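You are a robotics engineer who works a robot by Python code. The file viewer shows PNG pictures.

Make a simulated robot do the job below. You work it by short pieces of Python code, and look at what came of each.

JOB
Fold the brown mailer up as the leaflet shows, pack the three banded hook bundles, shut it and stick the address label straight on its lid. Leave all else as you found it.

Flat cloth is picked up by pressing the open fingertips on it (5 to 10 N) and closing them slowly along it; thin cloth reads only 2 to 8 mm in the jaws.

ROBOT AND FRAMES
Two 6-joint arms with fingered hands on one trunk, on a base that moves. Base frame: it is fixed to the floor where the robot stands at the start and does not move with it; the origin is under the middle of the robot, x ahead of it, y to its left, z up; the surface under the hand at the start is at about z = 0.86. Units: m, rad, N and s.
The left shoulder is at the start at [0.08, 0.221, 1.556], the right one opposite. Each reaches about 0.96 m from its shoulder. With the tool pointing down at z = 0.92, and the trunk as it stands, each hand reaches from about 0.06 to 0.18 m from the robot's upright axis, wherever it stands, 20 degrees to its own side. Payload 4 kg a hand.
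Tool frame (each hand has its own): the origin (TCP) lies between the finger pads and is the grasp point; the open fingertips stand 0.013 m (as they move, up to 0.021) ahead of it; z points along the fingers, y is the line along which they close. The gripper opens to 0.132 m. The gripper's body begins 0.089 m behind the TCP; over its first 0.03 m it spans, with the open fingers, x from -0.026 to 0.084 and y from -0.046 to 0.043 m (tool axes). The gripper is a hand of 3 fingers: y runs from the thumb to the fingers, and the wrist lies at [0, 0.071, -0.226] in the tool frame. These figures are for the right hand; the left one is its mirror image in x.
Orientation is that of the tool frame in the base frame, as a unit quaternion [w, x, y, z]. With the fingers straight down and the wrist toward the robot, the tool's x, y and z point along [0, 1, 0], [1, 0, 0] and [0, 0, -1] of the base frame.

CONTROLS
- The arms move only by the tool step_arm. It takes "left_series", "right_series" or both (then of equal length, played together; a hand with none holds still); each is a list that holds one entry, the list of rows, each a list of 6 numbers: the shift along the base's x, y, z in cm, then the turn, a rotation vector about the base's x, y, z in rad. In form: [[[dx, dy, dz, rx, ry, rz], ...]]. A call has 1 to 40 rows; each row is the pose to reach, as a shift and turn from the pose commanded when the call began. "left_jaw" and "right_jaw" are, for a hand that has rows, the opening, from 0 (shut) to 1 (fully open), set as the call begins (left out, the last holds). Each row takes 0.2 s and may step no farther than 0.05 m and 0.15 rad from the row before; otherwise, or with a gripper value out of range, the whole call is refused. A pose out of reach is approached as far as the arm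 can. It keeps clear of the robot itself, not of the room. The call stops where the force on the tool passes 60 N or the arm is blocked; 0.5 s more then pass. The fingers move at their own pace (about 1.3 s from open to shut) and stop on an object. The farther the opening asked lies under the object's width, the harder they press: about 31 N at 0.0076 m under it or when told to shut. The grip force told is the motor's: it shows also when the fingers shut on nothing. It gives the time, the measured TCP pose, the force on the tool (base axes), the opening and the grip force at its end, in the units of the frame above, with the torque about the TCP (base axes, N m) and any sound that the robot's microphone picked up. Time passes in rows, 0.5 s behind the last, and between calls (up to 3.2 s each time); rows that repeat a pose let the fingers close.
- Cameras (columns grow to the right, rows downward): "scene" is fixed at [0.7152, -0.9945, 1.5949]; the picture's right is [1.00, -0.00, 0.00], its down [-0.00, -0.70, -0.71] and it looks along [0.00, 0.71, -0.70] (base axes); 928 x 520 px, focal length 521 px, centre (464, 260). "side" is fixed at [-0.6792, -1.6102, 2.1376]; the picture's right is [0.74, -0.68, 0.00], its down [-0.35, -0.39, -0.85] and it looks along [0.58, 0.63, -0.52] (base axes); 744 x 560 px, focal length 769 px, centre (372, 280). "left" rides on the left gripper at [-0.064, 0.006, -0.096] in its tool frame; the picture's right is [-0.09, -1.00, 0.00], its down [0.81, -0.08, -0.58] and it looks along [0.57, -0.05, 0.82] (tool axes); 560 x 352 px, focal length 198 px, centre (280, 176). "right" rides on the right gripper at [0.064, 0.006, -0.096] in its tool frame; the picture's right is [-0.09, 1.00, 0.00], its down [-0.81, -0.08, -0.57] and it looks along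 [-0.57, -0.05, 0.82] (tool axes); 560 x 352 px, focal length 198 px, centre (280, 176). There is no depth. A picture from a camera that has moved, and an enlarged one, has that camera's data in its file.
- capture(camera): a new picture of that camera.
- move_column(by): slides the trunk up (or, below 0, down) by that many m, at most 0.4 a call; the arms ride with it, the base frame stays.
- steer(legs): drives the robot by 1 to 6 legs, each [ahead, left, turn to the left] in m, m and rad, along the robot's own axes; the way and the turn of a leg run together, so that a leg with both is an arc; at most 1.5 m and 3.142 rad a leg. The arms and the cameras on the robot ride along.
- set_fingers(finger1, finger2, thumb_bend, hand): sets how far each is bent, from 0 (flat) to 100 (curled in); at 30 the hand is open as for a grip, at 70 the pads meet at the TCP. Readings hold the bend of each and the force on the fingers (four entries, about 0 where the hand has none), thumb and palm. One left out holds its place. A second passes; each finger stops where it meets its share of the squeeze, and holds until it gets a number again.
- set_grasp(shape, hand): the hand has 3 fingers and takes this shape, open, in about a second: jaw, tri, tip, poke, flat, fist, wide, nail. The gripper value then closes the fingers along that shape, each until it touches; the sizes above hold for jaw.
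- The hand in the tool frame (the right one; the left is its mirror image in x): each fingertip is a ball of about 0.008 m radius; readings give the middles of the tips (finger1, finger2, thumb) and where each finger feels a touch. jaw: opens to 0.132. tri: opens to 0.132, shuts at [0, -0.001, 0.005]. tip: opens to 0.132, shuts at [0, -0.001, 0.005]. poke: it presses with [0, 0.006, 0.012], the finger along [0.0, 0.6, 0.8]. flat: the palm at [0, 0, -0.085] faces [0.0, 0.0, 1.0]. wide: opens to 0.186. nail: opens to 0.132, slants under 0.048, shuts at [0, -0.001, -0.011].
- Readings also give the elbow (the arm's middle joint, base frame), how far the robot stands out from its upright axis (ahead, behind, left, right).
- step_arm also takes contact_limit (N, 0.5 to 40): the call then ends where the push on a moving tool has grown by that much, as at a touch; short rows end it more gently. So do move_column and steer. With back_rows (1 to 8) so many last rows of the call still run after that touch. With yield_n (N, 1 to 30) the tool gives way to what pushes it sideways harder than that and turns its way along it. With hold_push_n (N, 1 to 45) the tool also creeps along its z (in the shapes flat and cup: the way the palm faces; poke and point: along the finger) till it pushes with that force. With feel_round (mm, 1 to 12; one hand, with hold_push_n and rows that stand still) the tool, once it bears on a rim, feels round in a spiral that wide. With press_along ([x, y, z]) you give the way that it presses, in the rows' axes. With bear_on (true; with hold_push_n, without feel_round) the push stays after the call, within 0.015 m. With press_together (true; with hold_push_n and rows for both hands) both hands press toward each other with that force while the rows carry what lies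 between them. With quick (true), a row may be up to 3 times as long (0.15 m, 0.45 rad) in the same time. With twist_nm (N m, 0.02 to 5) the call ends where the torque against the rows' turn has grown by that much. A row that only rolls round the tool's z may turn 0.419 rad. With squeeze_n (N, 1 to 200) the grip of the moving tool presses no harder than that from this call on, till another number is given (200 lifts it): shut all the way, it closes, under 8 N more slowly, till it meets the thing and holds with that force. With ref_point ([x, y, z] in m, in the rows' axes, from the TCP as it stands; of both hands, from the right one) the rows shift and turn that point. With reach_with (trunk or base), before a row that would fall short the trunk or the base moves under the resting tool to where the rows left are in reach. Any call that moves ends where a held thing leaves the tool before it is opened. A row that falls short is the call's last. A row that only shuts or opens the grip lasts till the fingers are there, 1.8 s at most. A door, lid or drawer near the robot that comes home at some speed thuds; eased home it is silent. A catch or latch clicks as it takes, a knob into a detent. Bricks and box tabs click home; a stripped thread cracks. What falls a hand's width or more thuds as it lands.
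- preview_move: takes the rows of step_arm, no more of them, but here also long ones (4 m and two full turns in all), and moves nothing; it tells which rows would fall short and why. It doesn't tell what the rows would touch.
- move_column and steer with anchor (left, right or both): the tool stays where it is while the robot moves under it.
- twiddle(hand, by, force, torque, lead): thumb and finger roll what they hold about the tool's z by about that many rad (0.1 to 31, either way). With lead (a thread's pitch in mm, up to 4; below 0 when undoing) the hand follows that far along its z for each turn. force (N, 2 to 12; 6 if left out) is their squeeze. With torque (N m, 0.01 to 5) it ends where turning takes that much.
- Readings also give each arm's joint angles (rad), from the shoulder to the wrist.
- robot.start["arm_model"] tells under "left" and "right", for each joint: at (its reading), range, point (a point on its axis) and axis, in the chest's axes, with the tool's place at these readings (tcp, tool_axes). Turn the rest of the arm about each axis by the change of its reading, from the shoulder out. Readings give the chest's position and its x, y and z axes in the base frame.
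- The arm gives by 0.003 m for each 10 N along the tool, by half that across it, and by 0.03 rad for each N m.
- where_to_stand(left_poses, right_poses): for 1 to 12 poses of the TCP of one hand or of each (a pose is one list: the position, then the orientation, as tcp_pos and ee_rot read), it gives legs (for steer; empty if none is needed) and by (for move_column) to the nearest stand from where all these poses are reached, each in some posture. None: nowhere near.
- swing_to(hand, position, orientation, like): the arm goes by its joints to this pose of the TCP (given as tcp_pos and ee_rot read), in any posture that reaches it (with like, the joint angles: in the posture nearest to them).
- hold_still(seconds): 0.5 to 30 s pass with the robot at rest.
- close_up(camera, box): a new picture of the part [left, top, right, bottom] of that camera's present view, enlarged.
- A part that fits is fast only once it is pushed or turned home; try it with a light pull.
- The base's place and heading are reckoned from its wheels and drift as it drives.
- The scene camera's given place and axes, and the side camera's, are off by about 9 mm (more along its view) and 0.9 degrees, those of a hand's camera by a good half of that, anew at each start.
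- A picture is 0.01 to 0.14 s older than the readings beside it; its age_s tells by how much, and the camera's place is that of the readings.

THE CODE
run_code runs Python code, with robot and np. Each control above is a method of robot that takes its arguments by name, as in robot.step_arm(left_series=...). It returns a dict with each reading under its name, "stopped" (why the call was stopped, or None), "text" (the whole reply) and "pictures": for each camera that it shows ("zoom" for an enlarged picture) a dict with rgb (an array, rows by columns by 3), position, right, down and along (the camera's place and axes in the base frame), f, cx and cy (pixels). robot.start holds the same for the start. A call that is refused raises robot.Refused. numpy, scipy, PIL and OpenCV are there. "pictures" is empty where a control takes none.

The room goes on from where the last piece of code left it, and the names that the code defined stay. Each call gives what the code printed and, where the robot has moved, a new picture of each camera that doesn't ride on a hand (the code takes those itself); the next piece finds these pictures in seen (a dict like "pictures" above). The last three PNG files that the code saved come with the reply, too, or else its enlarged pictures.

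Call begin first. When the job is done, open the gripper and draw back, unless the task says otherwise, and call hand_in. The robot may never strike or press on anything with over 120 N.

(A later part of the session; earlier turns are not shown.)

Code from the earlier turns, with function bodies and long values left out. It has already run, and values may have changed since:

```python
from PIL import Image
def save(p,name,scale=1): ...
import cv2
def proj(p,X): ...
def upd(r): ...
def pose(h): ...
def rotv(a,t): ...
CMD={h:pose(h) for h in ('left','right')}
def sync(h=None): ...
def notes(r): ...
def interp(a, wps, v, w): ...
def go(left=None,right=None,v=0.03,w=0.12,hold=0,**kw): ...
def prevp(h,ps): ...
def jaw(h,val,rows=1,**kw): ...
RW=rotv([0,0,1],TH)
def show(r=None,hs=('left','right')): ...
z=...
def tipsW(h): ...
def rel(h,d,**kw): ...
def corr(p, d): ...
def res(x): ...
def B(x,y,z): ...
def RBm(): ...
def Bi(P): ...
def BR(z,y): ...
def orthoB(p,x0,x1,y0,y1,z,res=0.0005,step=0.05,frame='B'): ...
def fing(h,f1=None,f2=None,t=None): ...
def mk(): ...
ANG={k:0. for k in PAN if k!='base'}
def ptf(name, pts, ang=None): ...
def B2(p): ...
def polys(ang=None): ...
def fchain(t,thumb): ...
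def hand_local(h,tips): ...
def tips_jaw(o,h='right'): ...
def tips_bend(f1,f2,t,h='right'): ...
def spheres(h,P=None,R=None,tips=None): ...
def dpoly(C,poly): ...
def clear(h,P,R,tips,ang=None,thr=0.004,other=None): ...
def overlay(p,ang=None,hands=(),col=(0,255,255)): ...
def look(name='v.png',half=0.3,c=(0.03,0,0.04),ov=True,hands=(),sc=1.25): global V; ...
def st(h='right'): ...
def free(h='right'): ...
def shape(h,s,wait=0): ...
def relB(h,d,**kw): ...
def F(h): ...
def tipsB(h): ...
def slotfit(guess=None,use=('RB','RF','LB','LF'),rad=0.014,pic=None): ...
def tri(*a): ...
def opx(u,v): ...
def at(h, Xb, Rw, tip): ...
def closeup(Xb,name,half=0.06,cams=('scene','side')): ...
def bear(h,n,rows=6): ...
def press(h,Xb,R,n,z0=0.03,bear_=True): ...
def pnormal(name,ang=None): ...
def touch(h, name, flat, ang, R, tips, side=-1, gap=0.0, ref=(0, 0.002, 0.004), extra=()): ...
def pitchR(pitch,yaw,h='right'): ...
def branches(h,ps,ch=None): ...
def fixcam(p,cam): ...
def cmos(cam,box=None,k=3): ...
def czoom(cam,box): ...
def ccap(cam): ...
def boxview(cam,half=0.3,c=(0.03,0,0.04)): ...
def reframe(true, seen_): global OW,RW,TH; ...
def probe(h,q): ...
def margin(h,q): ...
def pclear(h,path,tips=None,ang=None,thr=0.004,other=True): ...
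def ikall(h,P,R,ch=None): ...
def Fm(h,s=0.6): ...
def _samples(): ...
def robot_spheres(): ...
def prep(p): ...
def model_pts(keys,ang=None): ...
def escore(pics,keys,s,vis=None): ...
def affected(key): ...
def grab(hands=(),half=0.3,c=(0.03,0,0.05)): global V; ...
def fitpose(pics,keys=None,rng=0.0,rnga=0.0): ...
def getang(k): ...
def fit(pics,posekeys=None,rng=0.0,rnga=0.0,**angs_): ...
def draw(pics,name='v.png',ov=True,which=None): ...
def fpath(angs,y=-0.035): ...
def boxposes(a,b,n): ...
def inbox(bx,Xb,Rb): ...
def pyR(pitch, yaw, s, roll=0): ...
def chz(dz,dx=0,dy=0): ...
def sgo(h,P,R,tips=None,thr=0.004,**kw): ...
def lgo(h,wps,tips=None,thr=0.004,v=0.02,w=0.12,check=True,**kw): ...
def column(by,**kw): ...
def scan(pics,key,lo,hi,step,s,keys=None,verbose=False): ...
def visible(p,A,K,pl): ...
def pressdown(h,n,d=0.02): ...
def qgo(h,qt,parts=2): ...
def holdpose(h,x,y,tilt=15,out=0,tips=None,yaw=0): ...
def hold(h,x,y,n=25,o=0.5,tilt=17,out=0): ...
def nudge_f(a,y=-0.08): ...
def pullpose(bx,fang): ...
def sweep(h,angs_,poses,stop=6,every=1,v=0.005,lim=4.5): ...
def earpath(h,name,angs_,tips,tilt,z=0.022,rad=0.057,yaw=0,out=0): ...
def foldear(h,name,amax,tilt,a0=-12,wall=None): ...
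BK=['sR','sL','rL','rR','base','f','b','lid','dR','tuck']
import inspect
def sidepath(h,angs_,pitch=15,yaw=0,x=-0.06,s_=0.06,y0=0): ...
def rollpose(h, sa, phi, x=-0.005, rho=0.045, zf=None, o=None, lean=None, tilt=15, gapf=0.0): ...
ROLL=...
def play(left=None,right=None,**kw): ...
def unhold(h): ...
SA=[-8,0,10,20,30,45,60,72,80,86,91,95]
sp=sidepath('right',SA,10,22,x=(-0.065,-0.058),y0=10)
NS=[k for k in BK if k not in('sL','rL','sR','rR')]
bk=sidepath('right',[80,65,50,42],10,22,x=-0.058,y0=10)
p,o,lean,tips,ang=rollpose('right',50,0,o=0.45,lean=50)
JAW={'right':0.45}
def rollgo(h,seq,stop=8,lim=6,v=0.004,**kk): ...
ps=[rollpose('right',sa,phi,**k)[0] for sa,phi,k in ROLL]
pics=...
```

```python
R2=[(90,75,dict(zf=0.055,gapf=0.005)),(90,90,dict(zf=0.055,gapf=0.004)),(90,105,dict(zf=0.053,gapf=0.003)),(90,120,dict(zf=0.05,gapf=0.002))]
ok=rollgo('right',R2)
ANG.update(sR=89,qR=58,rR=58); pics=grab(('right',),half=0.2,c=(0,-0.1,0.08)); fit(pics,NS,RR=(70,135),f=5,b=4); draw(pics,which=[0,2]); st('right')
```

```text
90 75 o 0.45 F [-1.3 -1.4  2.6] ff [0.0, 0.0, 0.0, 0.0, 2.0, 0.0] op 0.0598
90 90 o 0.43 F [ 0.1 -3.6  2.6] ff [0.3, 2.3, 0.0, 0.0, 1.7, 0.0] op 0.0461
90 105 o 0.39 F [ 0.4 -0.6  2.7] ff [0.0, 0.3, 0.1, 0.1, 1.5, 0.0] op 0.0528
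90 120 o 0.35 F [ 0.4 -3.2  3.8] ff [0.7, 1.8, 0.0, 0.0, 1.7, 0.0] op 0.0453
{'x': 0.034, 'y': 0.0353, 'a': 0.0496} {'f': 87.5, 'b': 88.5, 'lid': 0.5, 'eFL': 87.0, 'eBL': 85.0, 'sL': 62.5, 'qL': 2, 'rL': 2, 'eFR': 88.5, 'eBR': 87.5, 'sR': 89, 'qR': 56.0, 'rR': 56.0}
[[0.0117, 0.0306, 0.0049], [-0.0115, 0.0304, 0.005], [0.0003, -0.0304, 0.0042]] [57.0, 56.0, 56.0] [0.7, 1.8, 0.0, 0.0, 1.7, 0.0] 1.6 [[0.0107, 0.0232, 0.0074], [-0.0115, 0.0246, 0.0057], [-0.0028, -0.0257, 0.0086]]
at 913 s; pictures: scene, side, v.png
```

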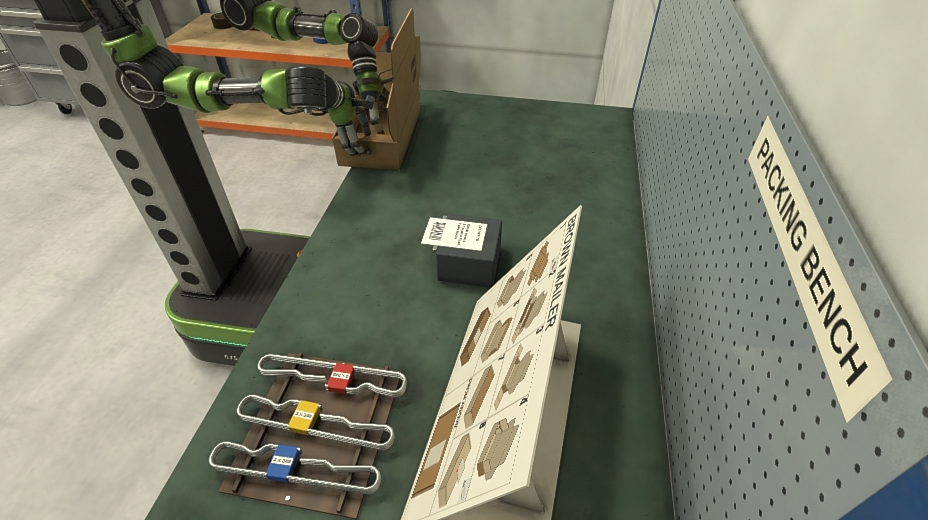

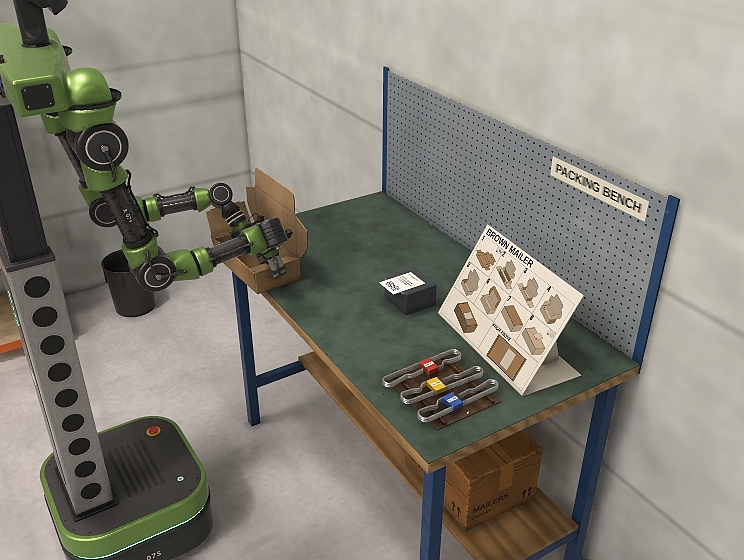

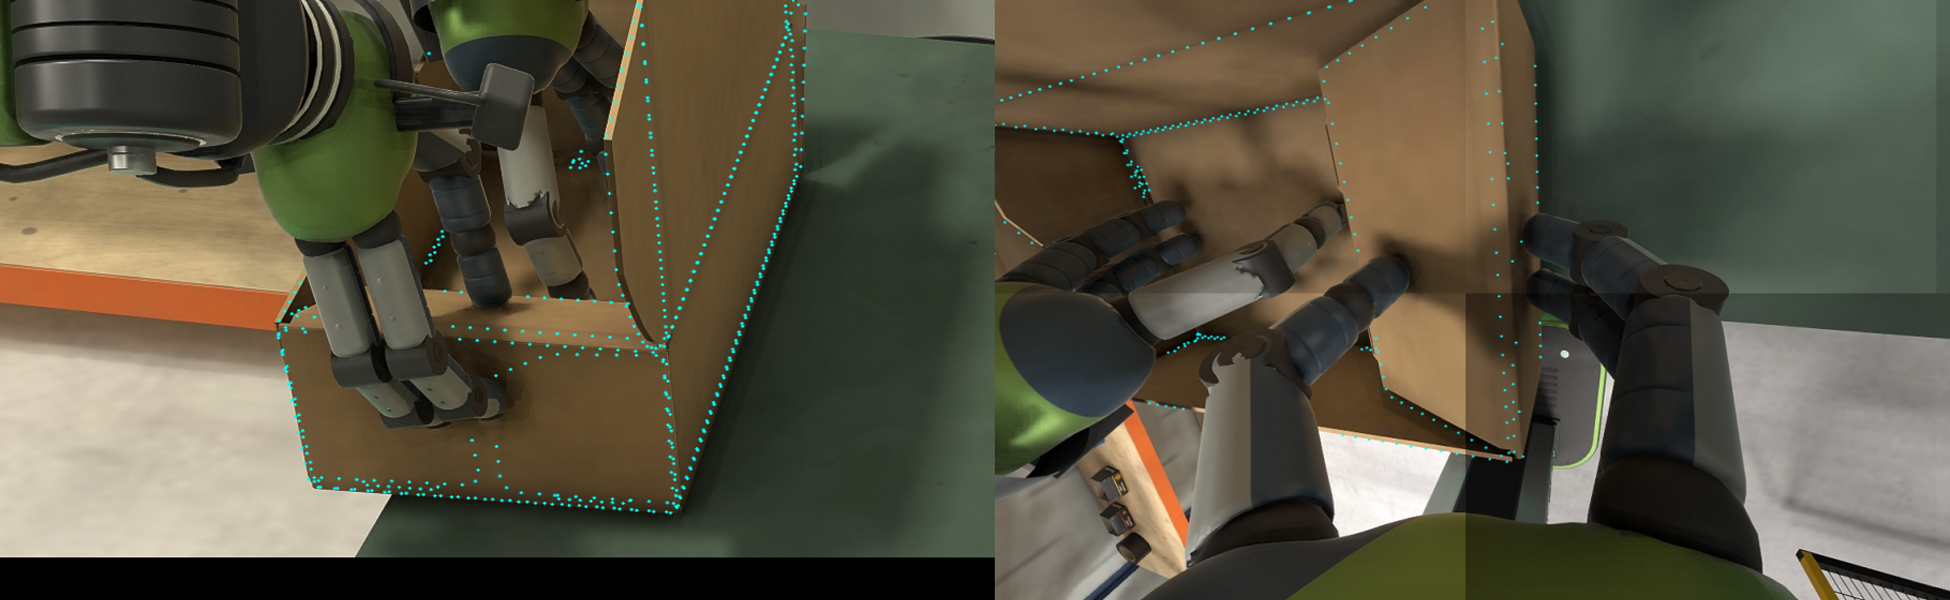

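```python
R3=[(90,130,dict(zf=0.049,gapf=0.002)),(90,140,dict(zf=0.046,gapf=0.0015)),(90,150,dict(zf=0.043,gapf=0.0015)),(90,158,dict(zf=0.04,gapf=0.001)),(90,165,dict(zf=0.037,gapf=0.001))]
ok=rollgo('right',R3,stop=10,lim=8)
ANG.update(sR=89,qR=80,rR=80); pics=grab(('right',),half=0.2,c=(0,-0.1,0.08)); fit(pics,NS,RR=(120,180),f=5,b=4); draw(pics,which=[0,2]); st('right')
```

```text
90 130 o 0.32 F [-0.2 -0.1  3.3] ff [0.2, 0.8, 0.0, 0.0, 2.0, 0.1] op 0.039
90 140 o 0.28 F [ 0.3 -1.4  4.1] ff [1.7, 2.5, 0.0, 0.1, 2.9, 0.0] op 0.0352
90 150 o 0.24 F [-1.2 -1.1  4.2] ff [1.2, 1.1, 0.0, 0.0, 1.9, 0.0] op 0.0286
90 158 o 0.2 F [ 1.  -1.5  3.6] ff [1.4, 0.7, 0.1, 0.1, 1.8, 0.0] op 0.0253
90 165 o 0.16 F [ 1.5 -0.1  3.5] ff [5.2, 4.7, 0.0, 0.0, 9.9, 0.0] op 0.024
{'x': 0.0344, 'y': 0.0367, 'a': 0.0546} {'f': 87.5, 'b': 88.5, 'lid': 0.5, 'eFL': 87.0, 'eBL': 85.0, 'sL': 62.5, 'qL': 2, 'rL': 2, 'eFR': 88.5, 'eBR': 87.5, 'sR': 89, 'qR': 91.5, 'rR': 91.5}
[[0.0122, 0.016, 0.004], [-0.0121, 0.0171, 0.0037], [-0.0001, -0.0165, 0.0015]] [65.0, 65.0, 63.0] [5.2, 4.7, 0.0, 0.0, 9.9, 0.0] 13.1 [[0.0109, 0.0109, 0.0043], [-0.0114, 0.011, 0.0044], [-0.0001, -0.0109, 0.0039]]
at 921 s; pictures: scene, side, v.png
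```

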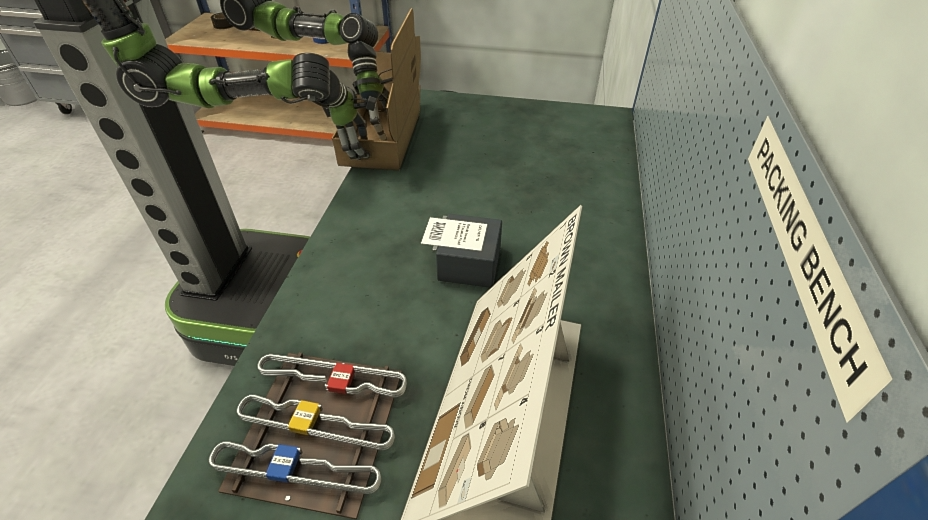

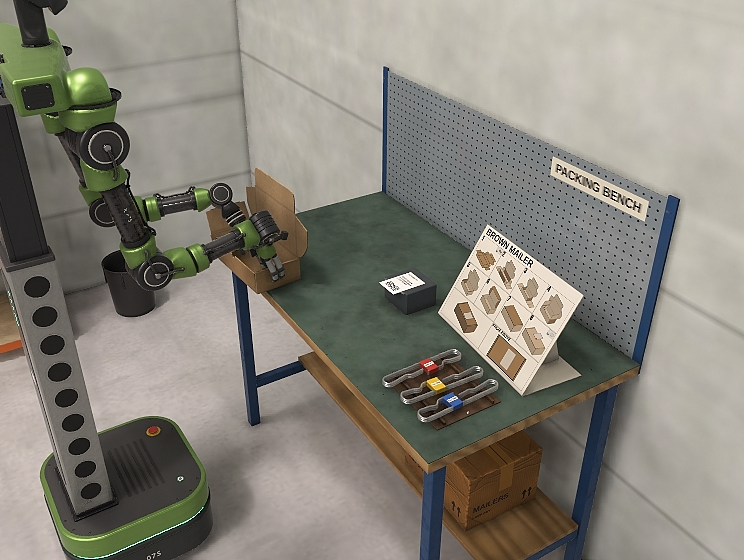

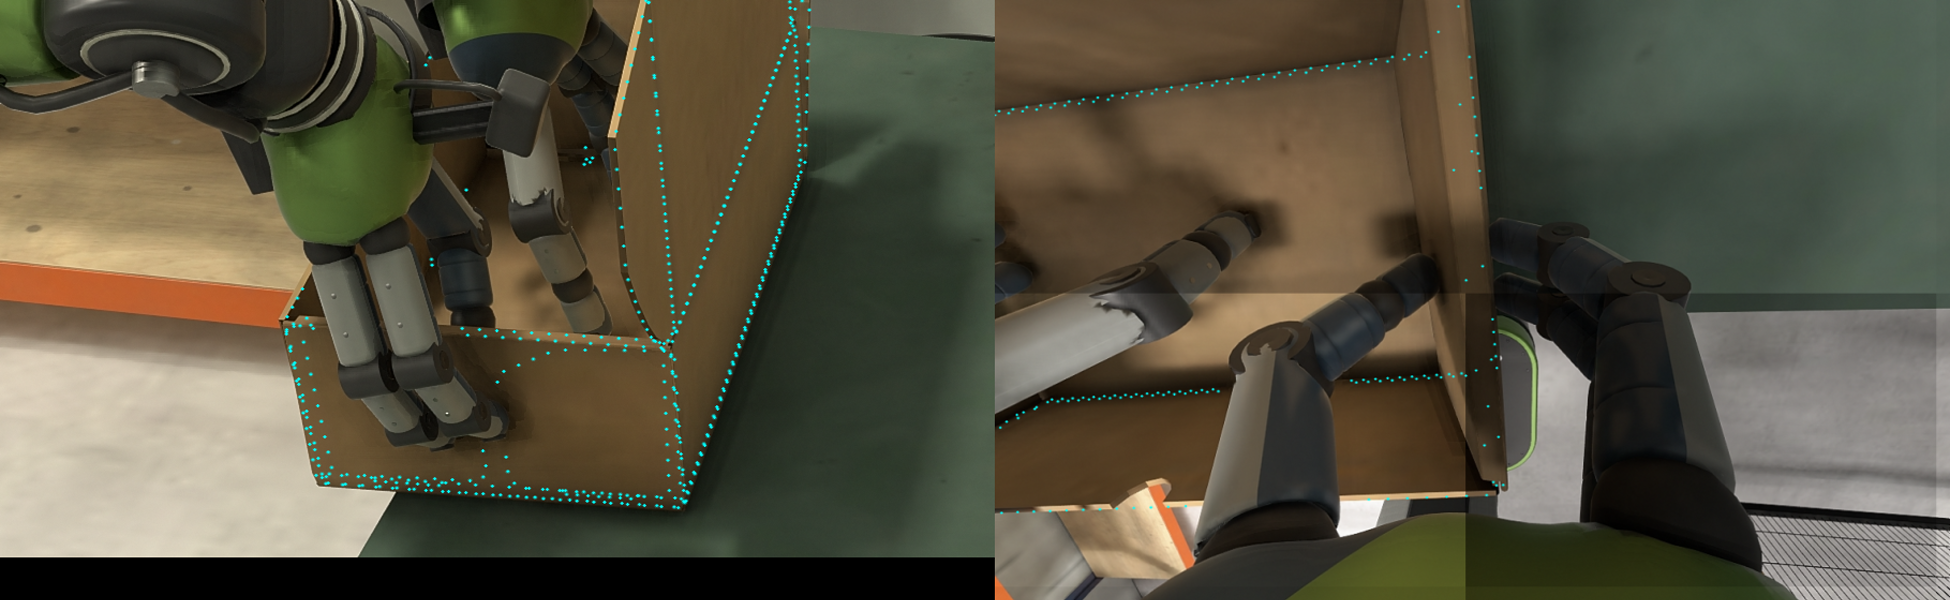

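```python
ANG.update(qR=82,rR=82)
R4=[(90,170,dict(zf=0.0355,gapf=0.0005)),(90,175,dict(zf=0.034,gapf=0.0005)),(90,180,dict(zf=0.0325,gapf=0.0005))]
for e in R4:
    ok=rollgo('right',[e],stop=12,lim=10,v=0.002); st('right')
    if not ok: break
closeup((0,-0.125,0.02),'v.png',half=0.09,cams=('right','left'))
```

```text
90 170 o 0.13 F [-0.6 -1.1  6.2] ff [12.0, 11.8, 0.0, 0.1, 22.6, 0.0] op 0.0232
[[0.0122, 0.016, 0.004], [-0.0127, 0.0154, 0.0044], [0.0001, -0.0153, 0.0012]] [66.0, 66.0, 63.0] [12.0, 11.8, 0.0, 0.1, 22.6, 0.0] 26.1 [[0.0117, 0.0113, 0.0041], [-0.0118, 0.0107, 0.0048], [-0.0007, -0.0102, 0.003]]
90 175 o 0.1 F [-2.4  2.2  9.9] ff [13.6, 12.9, 0.0, 0.0, 30.0, 0.1] op 0.0226
[[0.012, 0.0149, 0.0039], [-0.012, 0.0149, 0.0039], [0.0001, -0.0162, 0.0015]] [66.0, 66.0, 63.0] [13.6, 12.9, 0.0, 0.0, 30.0, 0.1] 30.7 [[0.0119, 0.0098, 0.0032], [-0.0108, 0.0101, 0.0042], [-0.0002, -0.0108, 0.0032]]
90 180 o 0.07 F [-2.7  6.5 13.9] ff [13.3, 12.8, 0.0, 0.0, 34.1, 0.0] op 0.0223
[[0.0124, 0.0158, 0.0025], [-0.012, 0.0149, 0.0039], [0.0001, -0.0162, 0.0015]] [67.0, 66.0, 63.0] [13.3, 12.8, 0.0, 0.0, 34.1, 0.0] 31.2 [[0.0108, 0.01, 0.0034], [-0.0118, 0.0099, 0.0035], [-0.0003, -0.011, 0.0032]]
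at 924 s; pictures: scene, side, v.png
```

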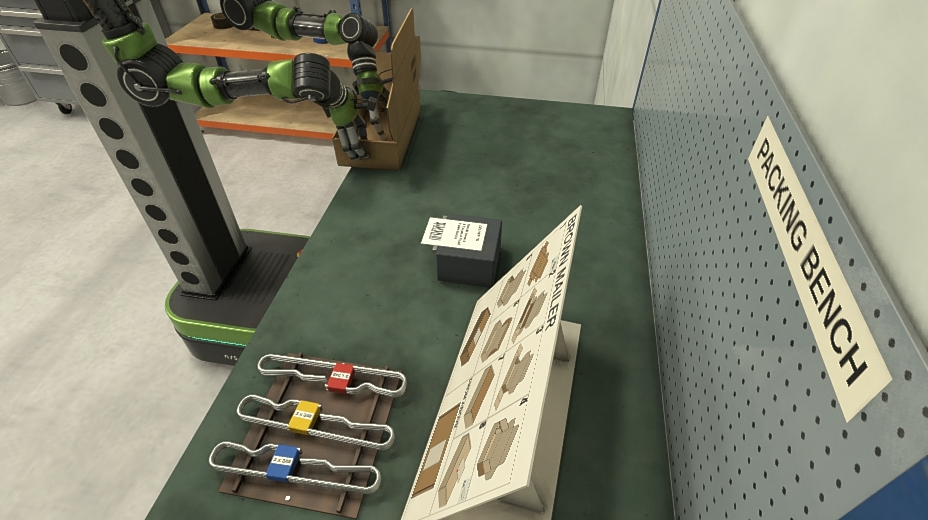

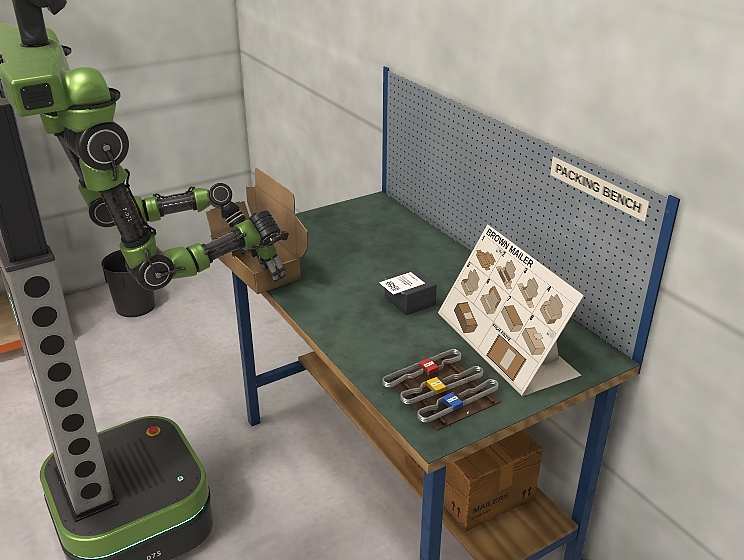

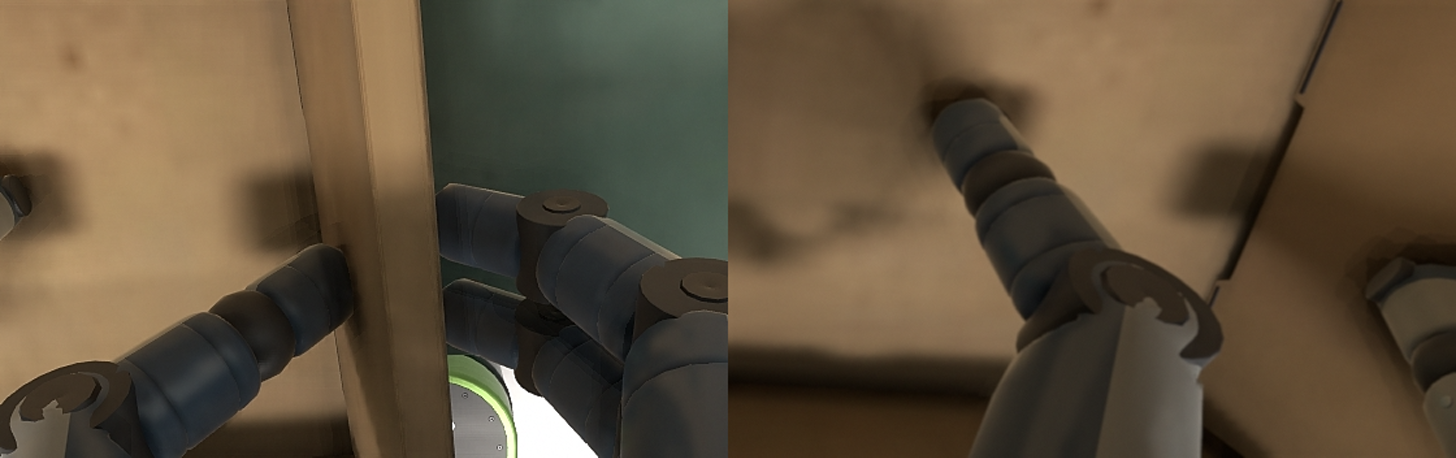

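```python
print(Bi(pose('right')[0]),Bi(CMD['right'][0]),tipsB('right'))
r=relB('right',[0,0.002,0.005],v=0.001,hold=2); st('right')
p=ccap('left'); uv=proj(p,B(0.02,-0.12,0.004)); print(uv)
z=czoom('left',[uv[0]-60,uv[1]-38,uv[0]+60,uv[1]+38]); save(z,'v.png',1.5); ZL=z
print(z['rgb'].shape,Bi(z['position']))
for y in (-0.11,-0.12,-0.134): print(y,[ (proj(z,B(x,y,0.003))*1.5).round() for x in (0.025,0.055)])
```

```text
[-0.0079 -0.1337  0.0434] [-0.006  -0.1373  0.0364] [[ 0.0047 -0.1495  0.044 ]
 [-0.0185 -0.1485  0.0362]
 [-0.0074 -0.1175  0.0423]]
right pW [ 0.0334 -0.0985  0.0442] y [ 0.05 -1.   -0.01] z [ 0.26  0.03 -0.97] FW [-1.  0.  3.] op 0.0222 g 31.0
[[0.0123, 0.0155, 0.004], [-0.012, 0.0149, 0.0039], [0.0001, -0.0162, 0.0015]] [66.0, 66.0, 64.0] [13.1, 12.3, 0.1, 0.1, 26.9, 0.1] 31.0 [[0.0114, 0.0095, 0.0041], [-0.0122, 0.0094, 0.0033], [-0.0002, -0.0095, 0.0027]]
[504.8801 176.2738]
Traceback (most recent call last):
  File "code113", line 4, in <module>
    z=czoom('left',[uv[0]-60,uv[1]-38,uv[0]+60,uv[1]+38]); save(z,'v.png',1.5); ZL=z
  File "code39", line 11, in czoom
    def czoom(cam,box): return fixcam(zoom(cam,[float(b) for b in box]),cam)
                                      ~~~~^^^^^^^^^^^^^^^^^^^^^^^^^^^^^
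  File "code2", line 3, in zoom
    return robot.close_up(camera=cam,box=box)['pictures']['zoom']
           ~~~~~~~~~~~~~~^^^^^^^^^^^^^^^^^^^^
Refused: 564.8801083041661 is not a number from 0 to 560
at 926 s; pictures: scene, side
```

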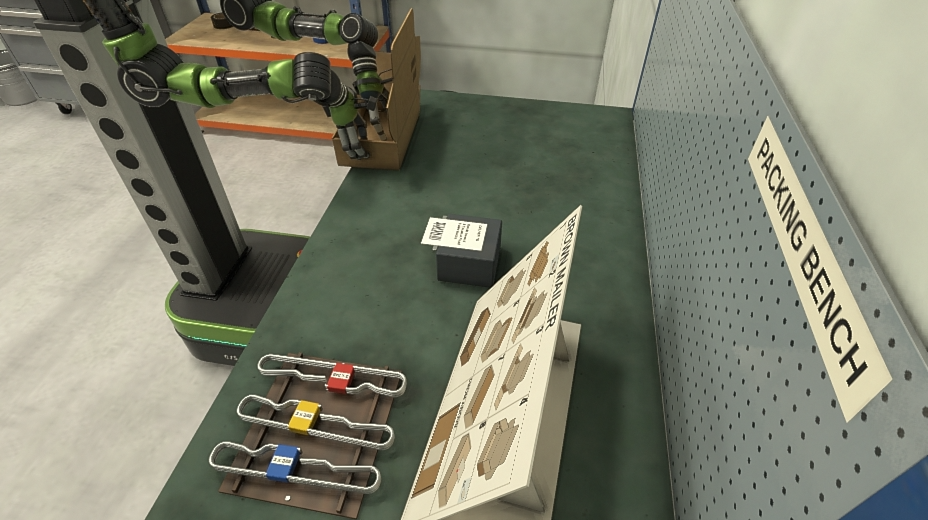

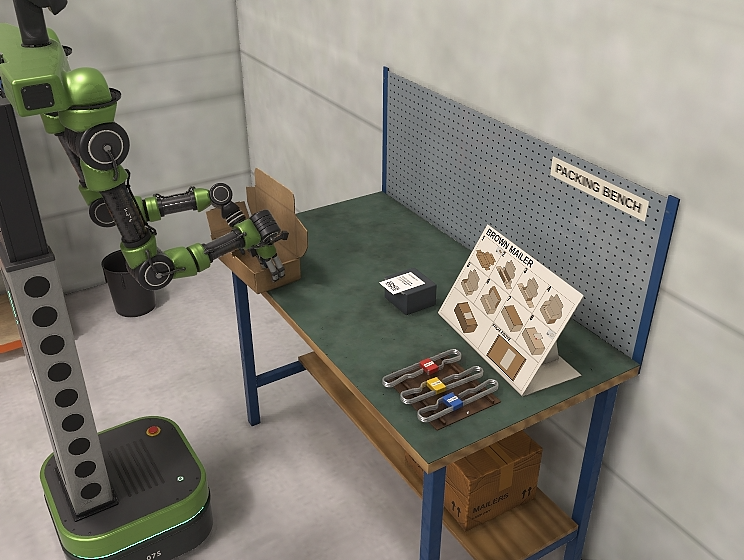

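```python
def zat(cam,Xb,hw=50):
    p=ccap(cam); uv=proj(p,B(*Xb)); Hh,Ww=p['rgb'].shape[:2]; hh=hw*Hh/Ww
    u=np.clip(uv[0],hw,Ww-hw); v=np.clip(uv[1],hh,Hh-hh); return czoom(cam,[u-hw,v-hh,u+hw,v+hh])
def marks(p,pts,sc=1.6,col=(0,255,255)):
    im=cv2.resize(np.asarray(p['rgb']).astype('uint8'),None,fx=sc,fy=sc,interpolation=cv2.INTER_CUBIC)
    for X in pts:
        u=proj(p,B(*X))*sc; cv2.circle(im,(int(u[0]),int(u[1])),2,col,-1)
    return im
ZL=zat('left',(0.03,-0.115,0.008),60); ZR=zat('right',(0.03,-0.12,0.04),75)
pts=[(x,y,0.003) for x in (0.025,0.055) for y in (-0.10,-0.11,-0.12,-0.13)]
Image.fromarray(np.hstack([marks(ZL,pts),marks(ZR,pts+[(0.05,-0.14,0.079),(0.05,-0.13,0.079)])])).save('v.png')
print(Bi(ZL['position']),Bi(ZR['position']))
```

```text
[0.0478 0.0407 0.131 ] [ 0.0253 -0.1437  0.1648]
at 926 s; pictures: v.png
```

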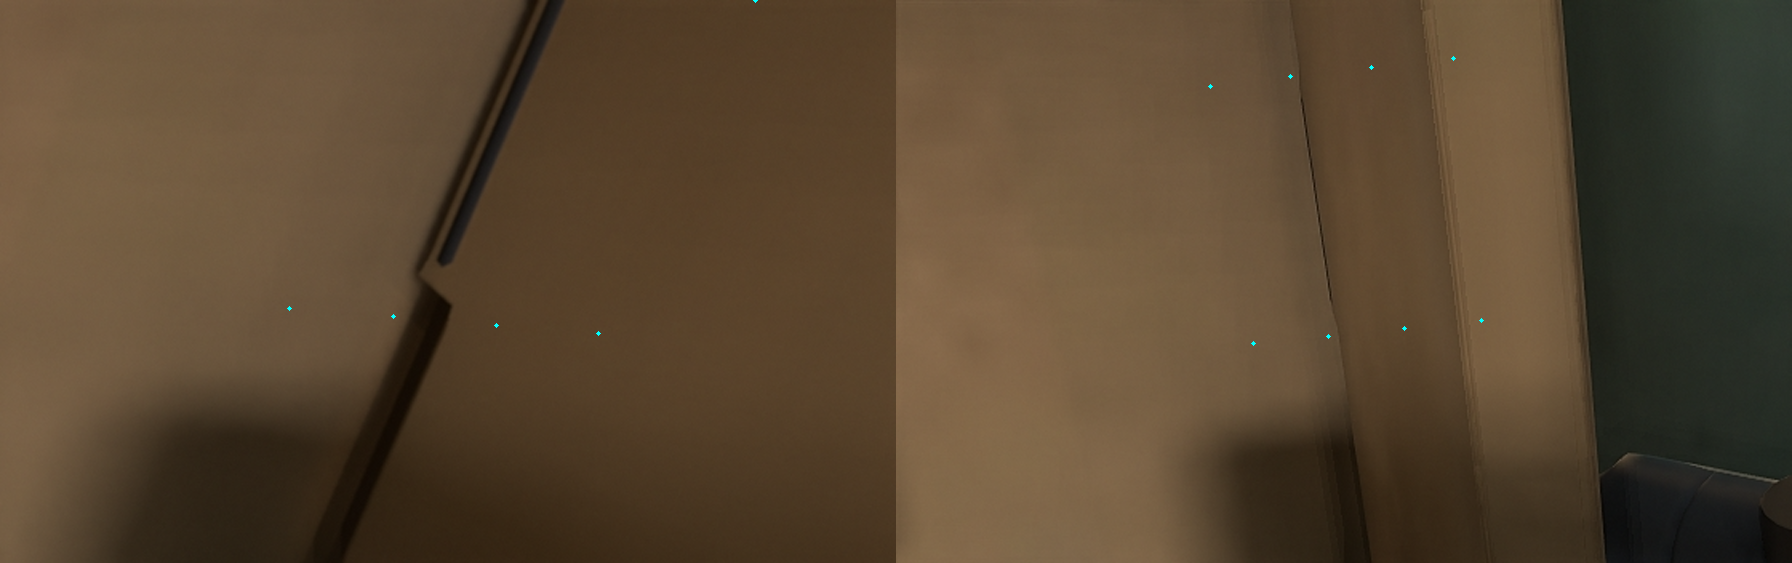

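```python
for i in range(5):
    P,R=CMD['right']; R2_=rotv(RBm()@[1,0,0],np.radians(2.5))@R
    r=play(right=[(P+[0,0,0.0006],R2_)]*3,quiet=True)
    print(i,'op',r['right_opening'],'F',F('right').round(1),r['right_finger forces'],(RBm().T@R2_[:,2]).round(2))
    if r['right_opening']<0.017 or np.linalg.norm(F('right'))>9: break
ZL=zat('left',(0.03,-0.115,0.008),60); ZR=zat('right',(0.03,-0.12,0.04),75)
Image.fromarray(np.hstack([marks(ZL,pts),marks(ZR,pts)])).save('v.png'); print(tipsB('right'))
```

```text
0 op 0.0217 F [-2.9 -0.1  4.9] [12.7, 12.6, 0.1, 0.0, 25.8, 0.1] [ 0.26  0.04 -0.97]
1 op 0.0207 F [-3.9  1.   2.3] [12.1, 12.4, 0.0, 0.0, 25.0, 0.0] [ 0.26  0.08 -0.96]
2 op 0.0199 F [-2.5 -0.9 -0.4] [12.0, 12.3, 0.0, 0.0, 22.3, 0.0] [ 0.26  0.13 -0.96]
3 op 0.0188 F [-2.5 -1.9  0.4] [11.5, 12.4, 0.0, 0.1, 21.0, 0.1] [ 0.26  0.17 -0.95]
4 op 0.0165 F [-1.5 -6.5 -0.1] [11.9, 13.6, 0.0, 0.0, 19.1, 0.0] [ 0.26  0.21 -0.94]
[[ 0.0053 -0.1477  0.0432]
 [-0.0182 -0.1471  0.0354]
 [-0.0066 -0.1268  0.046 ]]
at 930 s; pictures: scene, side, v.png
```

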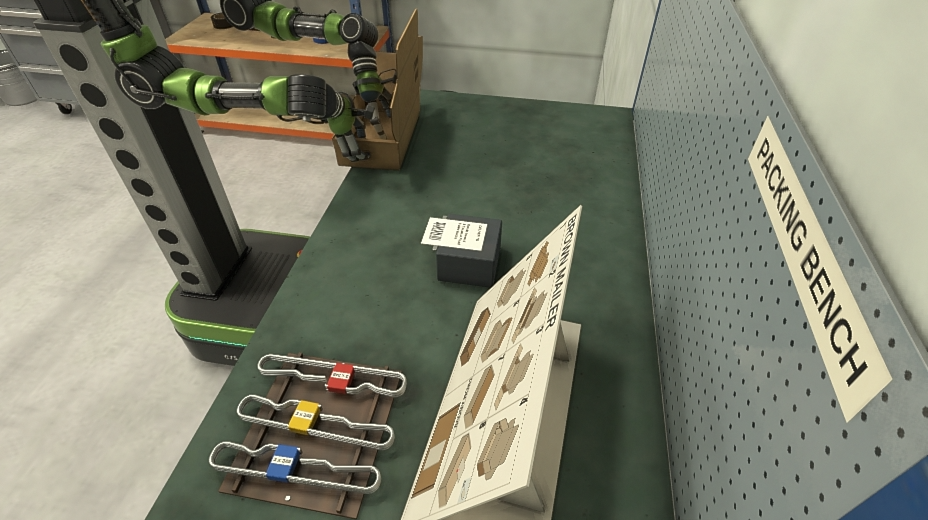

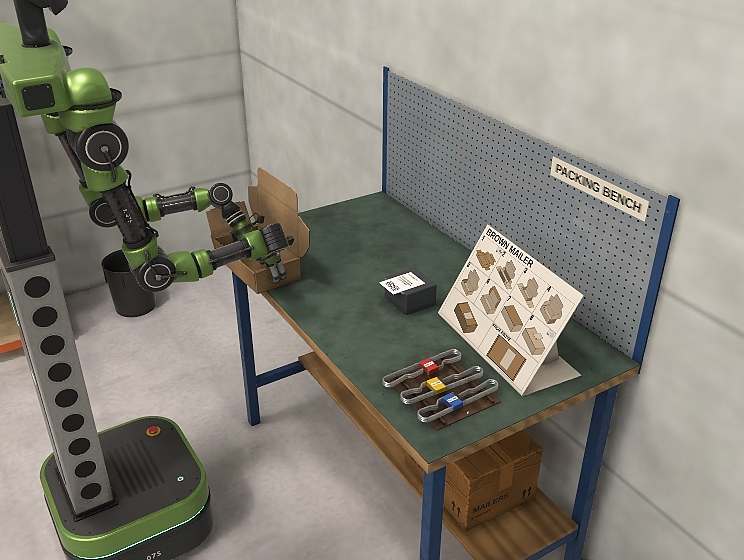

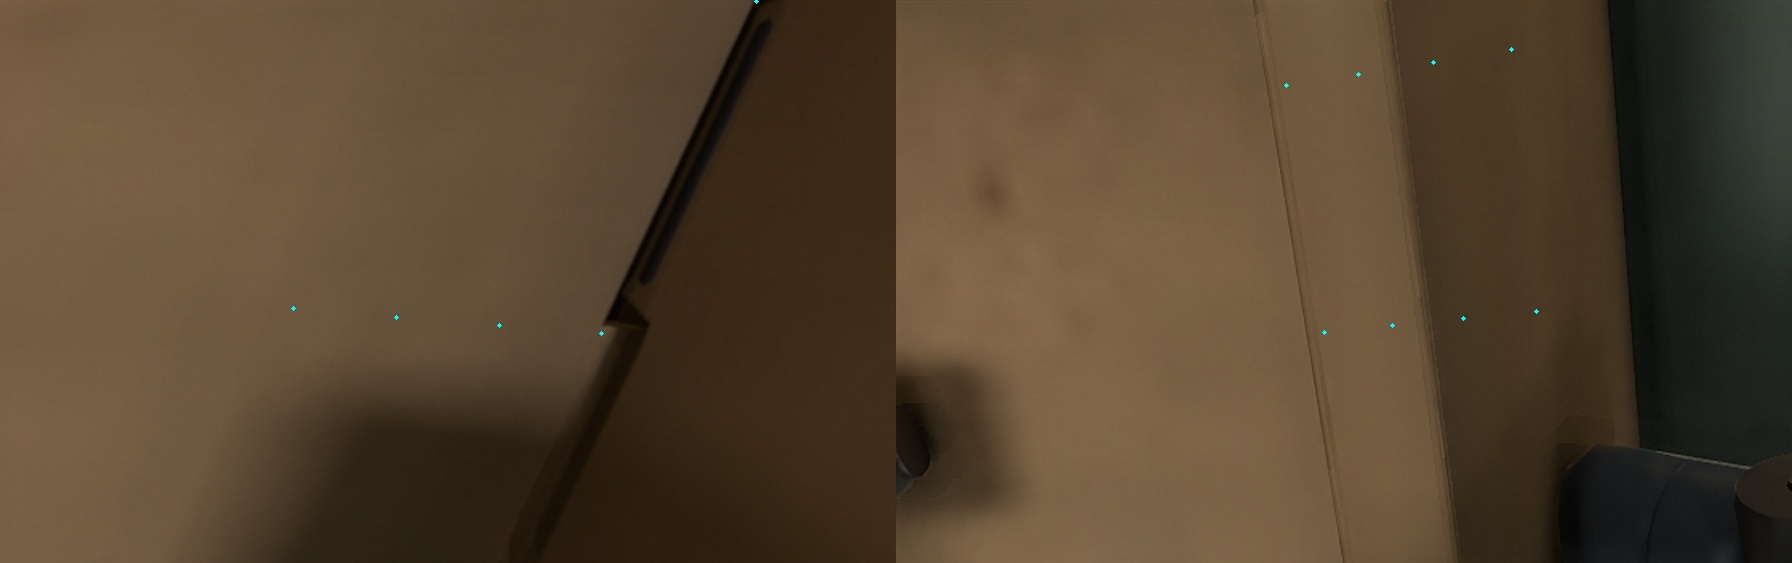

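```python
r=upd(robot.hold_still(seconds=0.6)); notes(r); st('right'); print(F('right'),r['right_opening'],Bi(pose('right')[0]),Bi(CMD['right'][0]))
relB('right',[0,-0.002,0],v=0.001,hold=2)
for i in range(5):
    P,R=CMD['right']; R2_=rotv(RBm()@[1,0,0],-np.radians(2.5))@R
    r=play(right=[(P-[0,0,0.0006],R2_)]*3,quiet=True)
    print(i,'op',r['right_opening'],'F',F('right').round(1),r['right_finger forces'],(RBm().T@R2_[:,2]).round(2))
    if np.linalg.norm(F('right'))>12: break
ZL=zat('left',(0.03,-0.115,0.008),60); ZR=zat('right',(0.03,-0.12,0.04),75)
Image.fromarray(np.hstack([marks(ZL,pts),marks(ZR,pts)])).save('v.png'); print(tipsB('right'))
```

```text
[[0.0118, 0.0101, 0.0029], [-0.0125, 0.012, 0.0034], [-0.0009, -0.01, 0.0027]] [70.0, 68.0, 67.0] [11.0, 12.3, 0.1, 0.1, 16.6, 0.0] 24.2 [[0.0116, 0.0053, 0.0042], [-0.0119, 0.0067, 0.0045], [0.0, -0.0047, -0.0001]]
[-3.201  -6.9859 -0.8   ] 0.0143 [-0.0071 -0.137   0.0448] [-0.006  -0.1353  0.0444]
right pW [ 0.0346 -0.1015  0.0445] y [ 0.05 -0.97 -0.22] z [ 0.25  0.23 -0.94] FW [-1.  -4.6  0.3] op 0.0132 g 17.0
0 op 0.0134 F [-0.9 -3.8 -0.6] [6.0, 6.5, 0.0, 0.1, 8.9, 0.0] [ 0.26  0.17 -0.95]
  >> heard: click, click
1 op 0.0134 F [-2.1 -4.3 -0.3] [6.2, 6.1, 0.0, 0.0, 8.5, 0.1] [ 0.26  0.13 -0.96]
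2 op 0.0135 F [-0.6 -4.2 -1.7] [6.9, 5.9, 0.1, 0.0, 8.7, 0.0] [ 0.26  0.08 -0.96]
3 op 0.0136 F [-1.1 -4.2  2.1] [7.5, 6.0, 0.0, 0.0, 9.4, 0.1] [ 0.26  0.04 -0.97]
4 op 0.0137 F [ 0.  -4.5  0.8] [8.0, 7.3, 0.0, 0.1, 11.5, 0.0] [ 0.26  0.   -0.97]
[[ 0.0048 -0.1476  0.0435]
 [-0.0174 -0.1471  0.0367]
 [-0.0069 -0.1266  0.0414]]
at 936 s; pictures: scene, side, v.png
```

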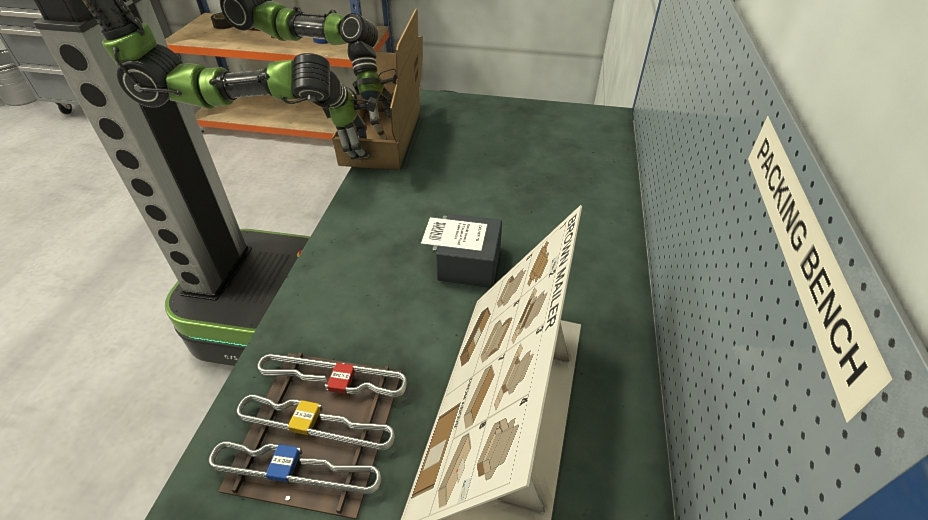

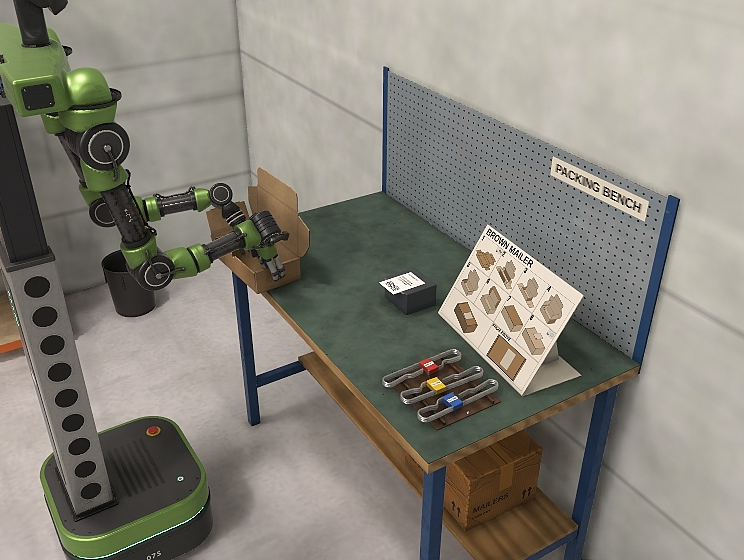

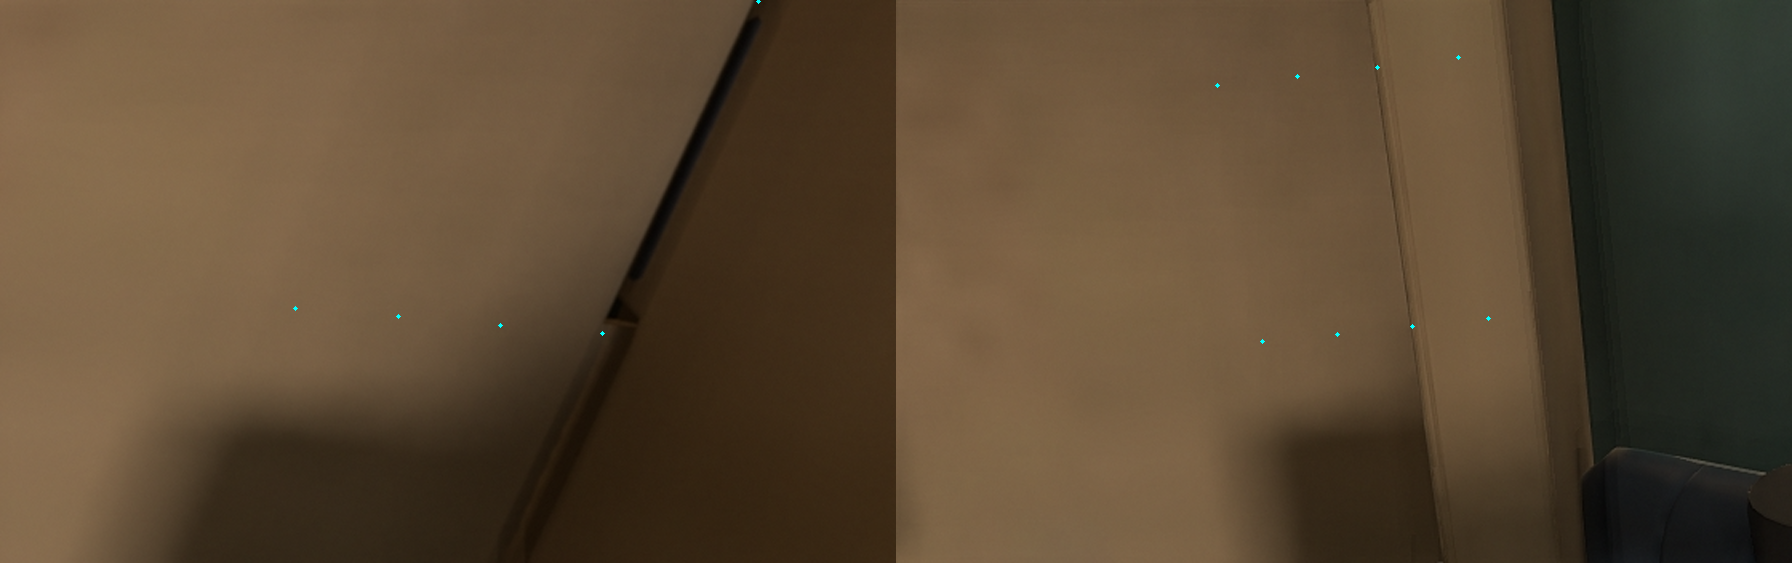

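```python
relB('right',[0,-0.001,-0.002],v=0.001,hold=2)
P,R=CMD['right']; r=play(right=[(P,rotv(RBm()@[1,0,0],-np.radians(2.5))@R)]*3)
jaw('right',0.13,rows=3); st('right')
jaw('right',0.3,rows=3); st('right'); print(F('right')); JAW['right']=0.3
ANG.update(sR=90,qR=90,rR=90); sync('right')
r=lgo('right',(CMD['right'][0]+RBm()@[-0.02,0,0.09],None),check=False)
ZL=zat('left',(0.03,-0.115,0.008),60); Image.fromarray(marks(ZL,pts)).save('v1.png')
pics=grab(('right',),half=0.25,c=(0,-0.05,0.1)); fit(pics,['base','f','sR','sL'],f=5,b=6,lid=8,sR=4); draw(pics)
```

```text
right pW [ 0.0356 -0.1008  0.0435] y [ 0.05 -1.   -0.02] z [ 0.26  0.03 -0.96] FW [-2.3 -2.   6.8] op 0.0129 g 14.2
  >> heard: click, click
right pW [ 0.0357 -0.1007  0.0436] y [ 0.05 -1.    0.03] z [ 0.26 -0.02 -0.96] FW [-4.1 -2.8  3.6] op 0.0125 g 13.2
[[0.0122, 0.0127, 0.0037], [-0.0125, 0.0136, 0.0043], [0.0001, -0.014, 0.0034]] [68.0, 67.0, 66.0] [0.1, 0.1, 0.1, 0.0, 0.4, 0.0] 0.0 None
[[0.0124, 0.027, 0.0049], [-0.0117, 0.0276, 0.0046], [-0.0003, -0.0282, 0.0031]] [58.0, 58.0, 58.0] [0.0, 0.0, 0.1, 0.0, 0.0, 0.0] 0.0 None
[ 0.4024  0.5814 -0.1   ]
right pW [ 0.0149 -0.1028  0.1308] y [ 0.05 -1.    0.03] z [ 0.26 -0.02 -0.96] FW [-0.   0.2 -0.3] op 0.04 g 0.0
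{'x': 0.034, 'y': 0.0339, 'a': 0.0588} {'f': 87.5, 'b': 86.0, 'lid': 1.0, 'eFL': 87.0, 'eBL': 85.0, 'sL': 62.5, 'qL': 2, 'rL': 2, 'eFR': 88.5, 'eBR': 87.5, 'sR': 89.0, 'qR': 90, 'rR': 90}
at 943 s; pictures: scene, side, v1.png, v.png
```

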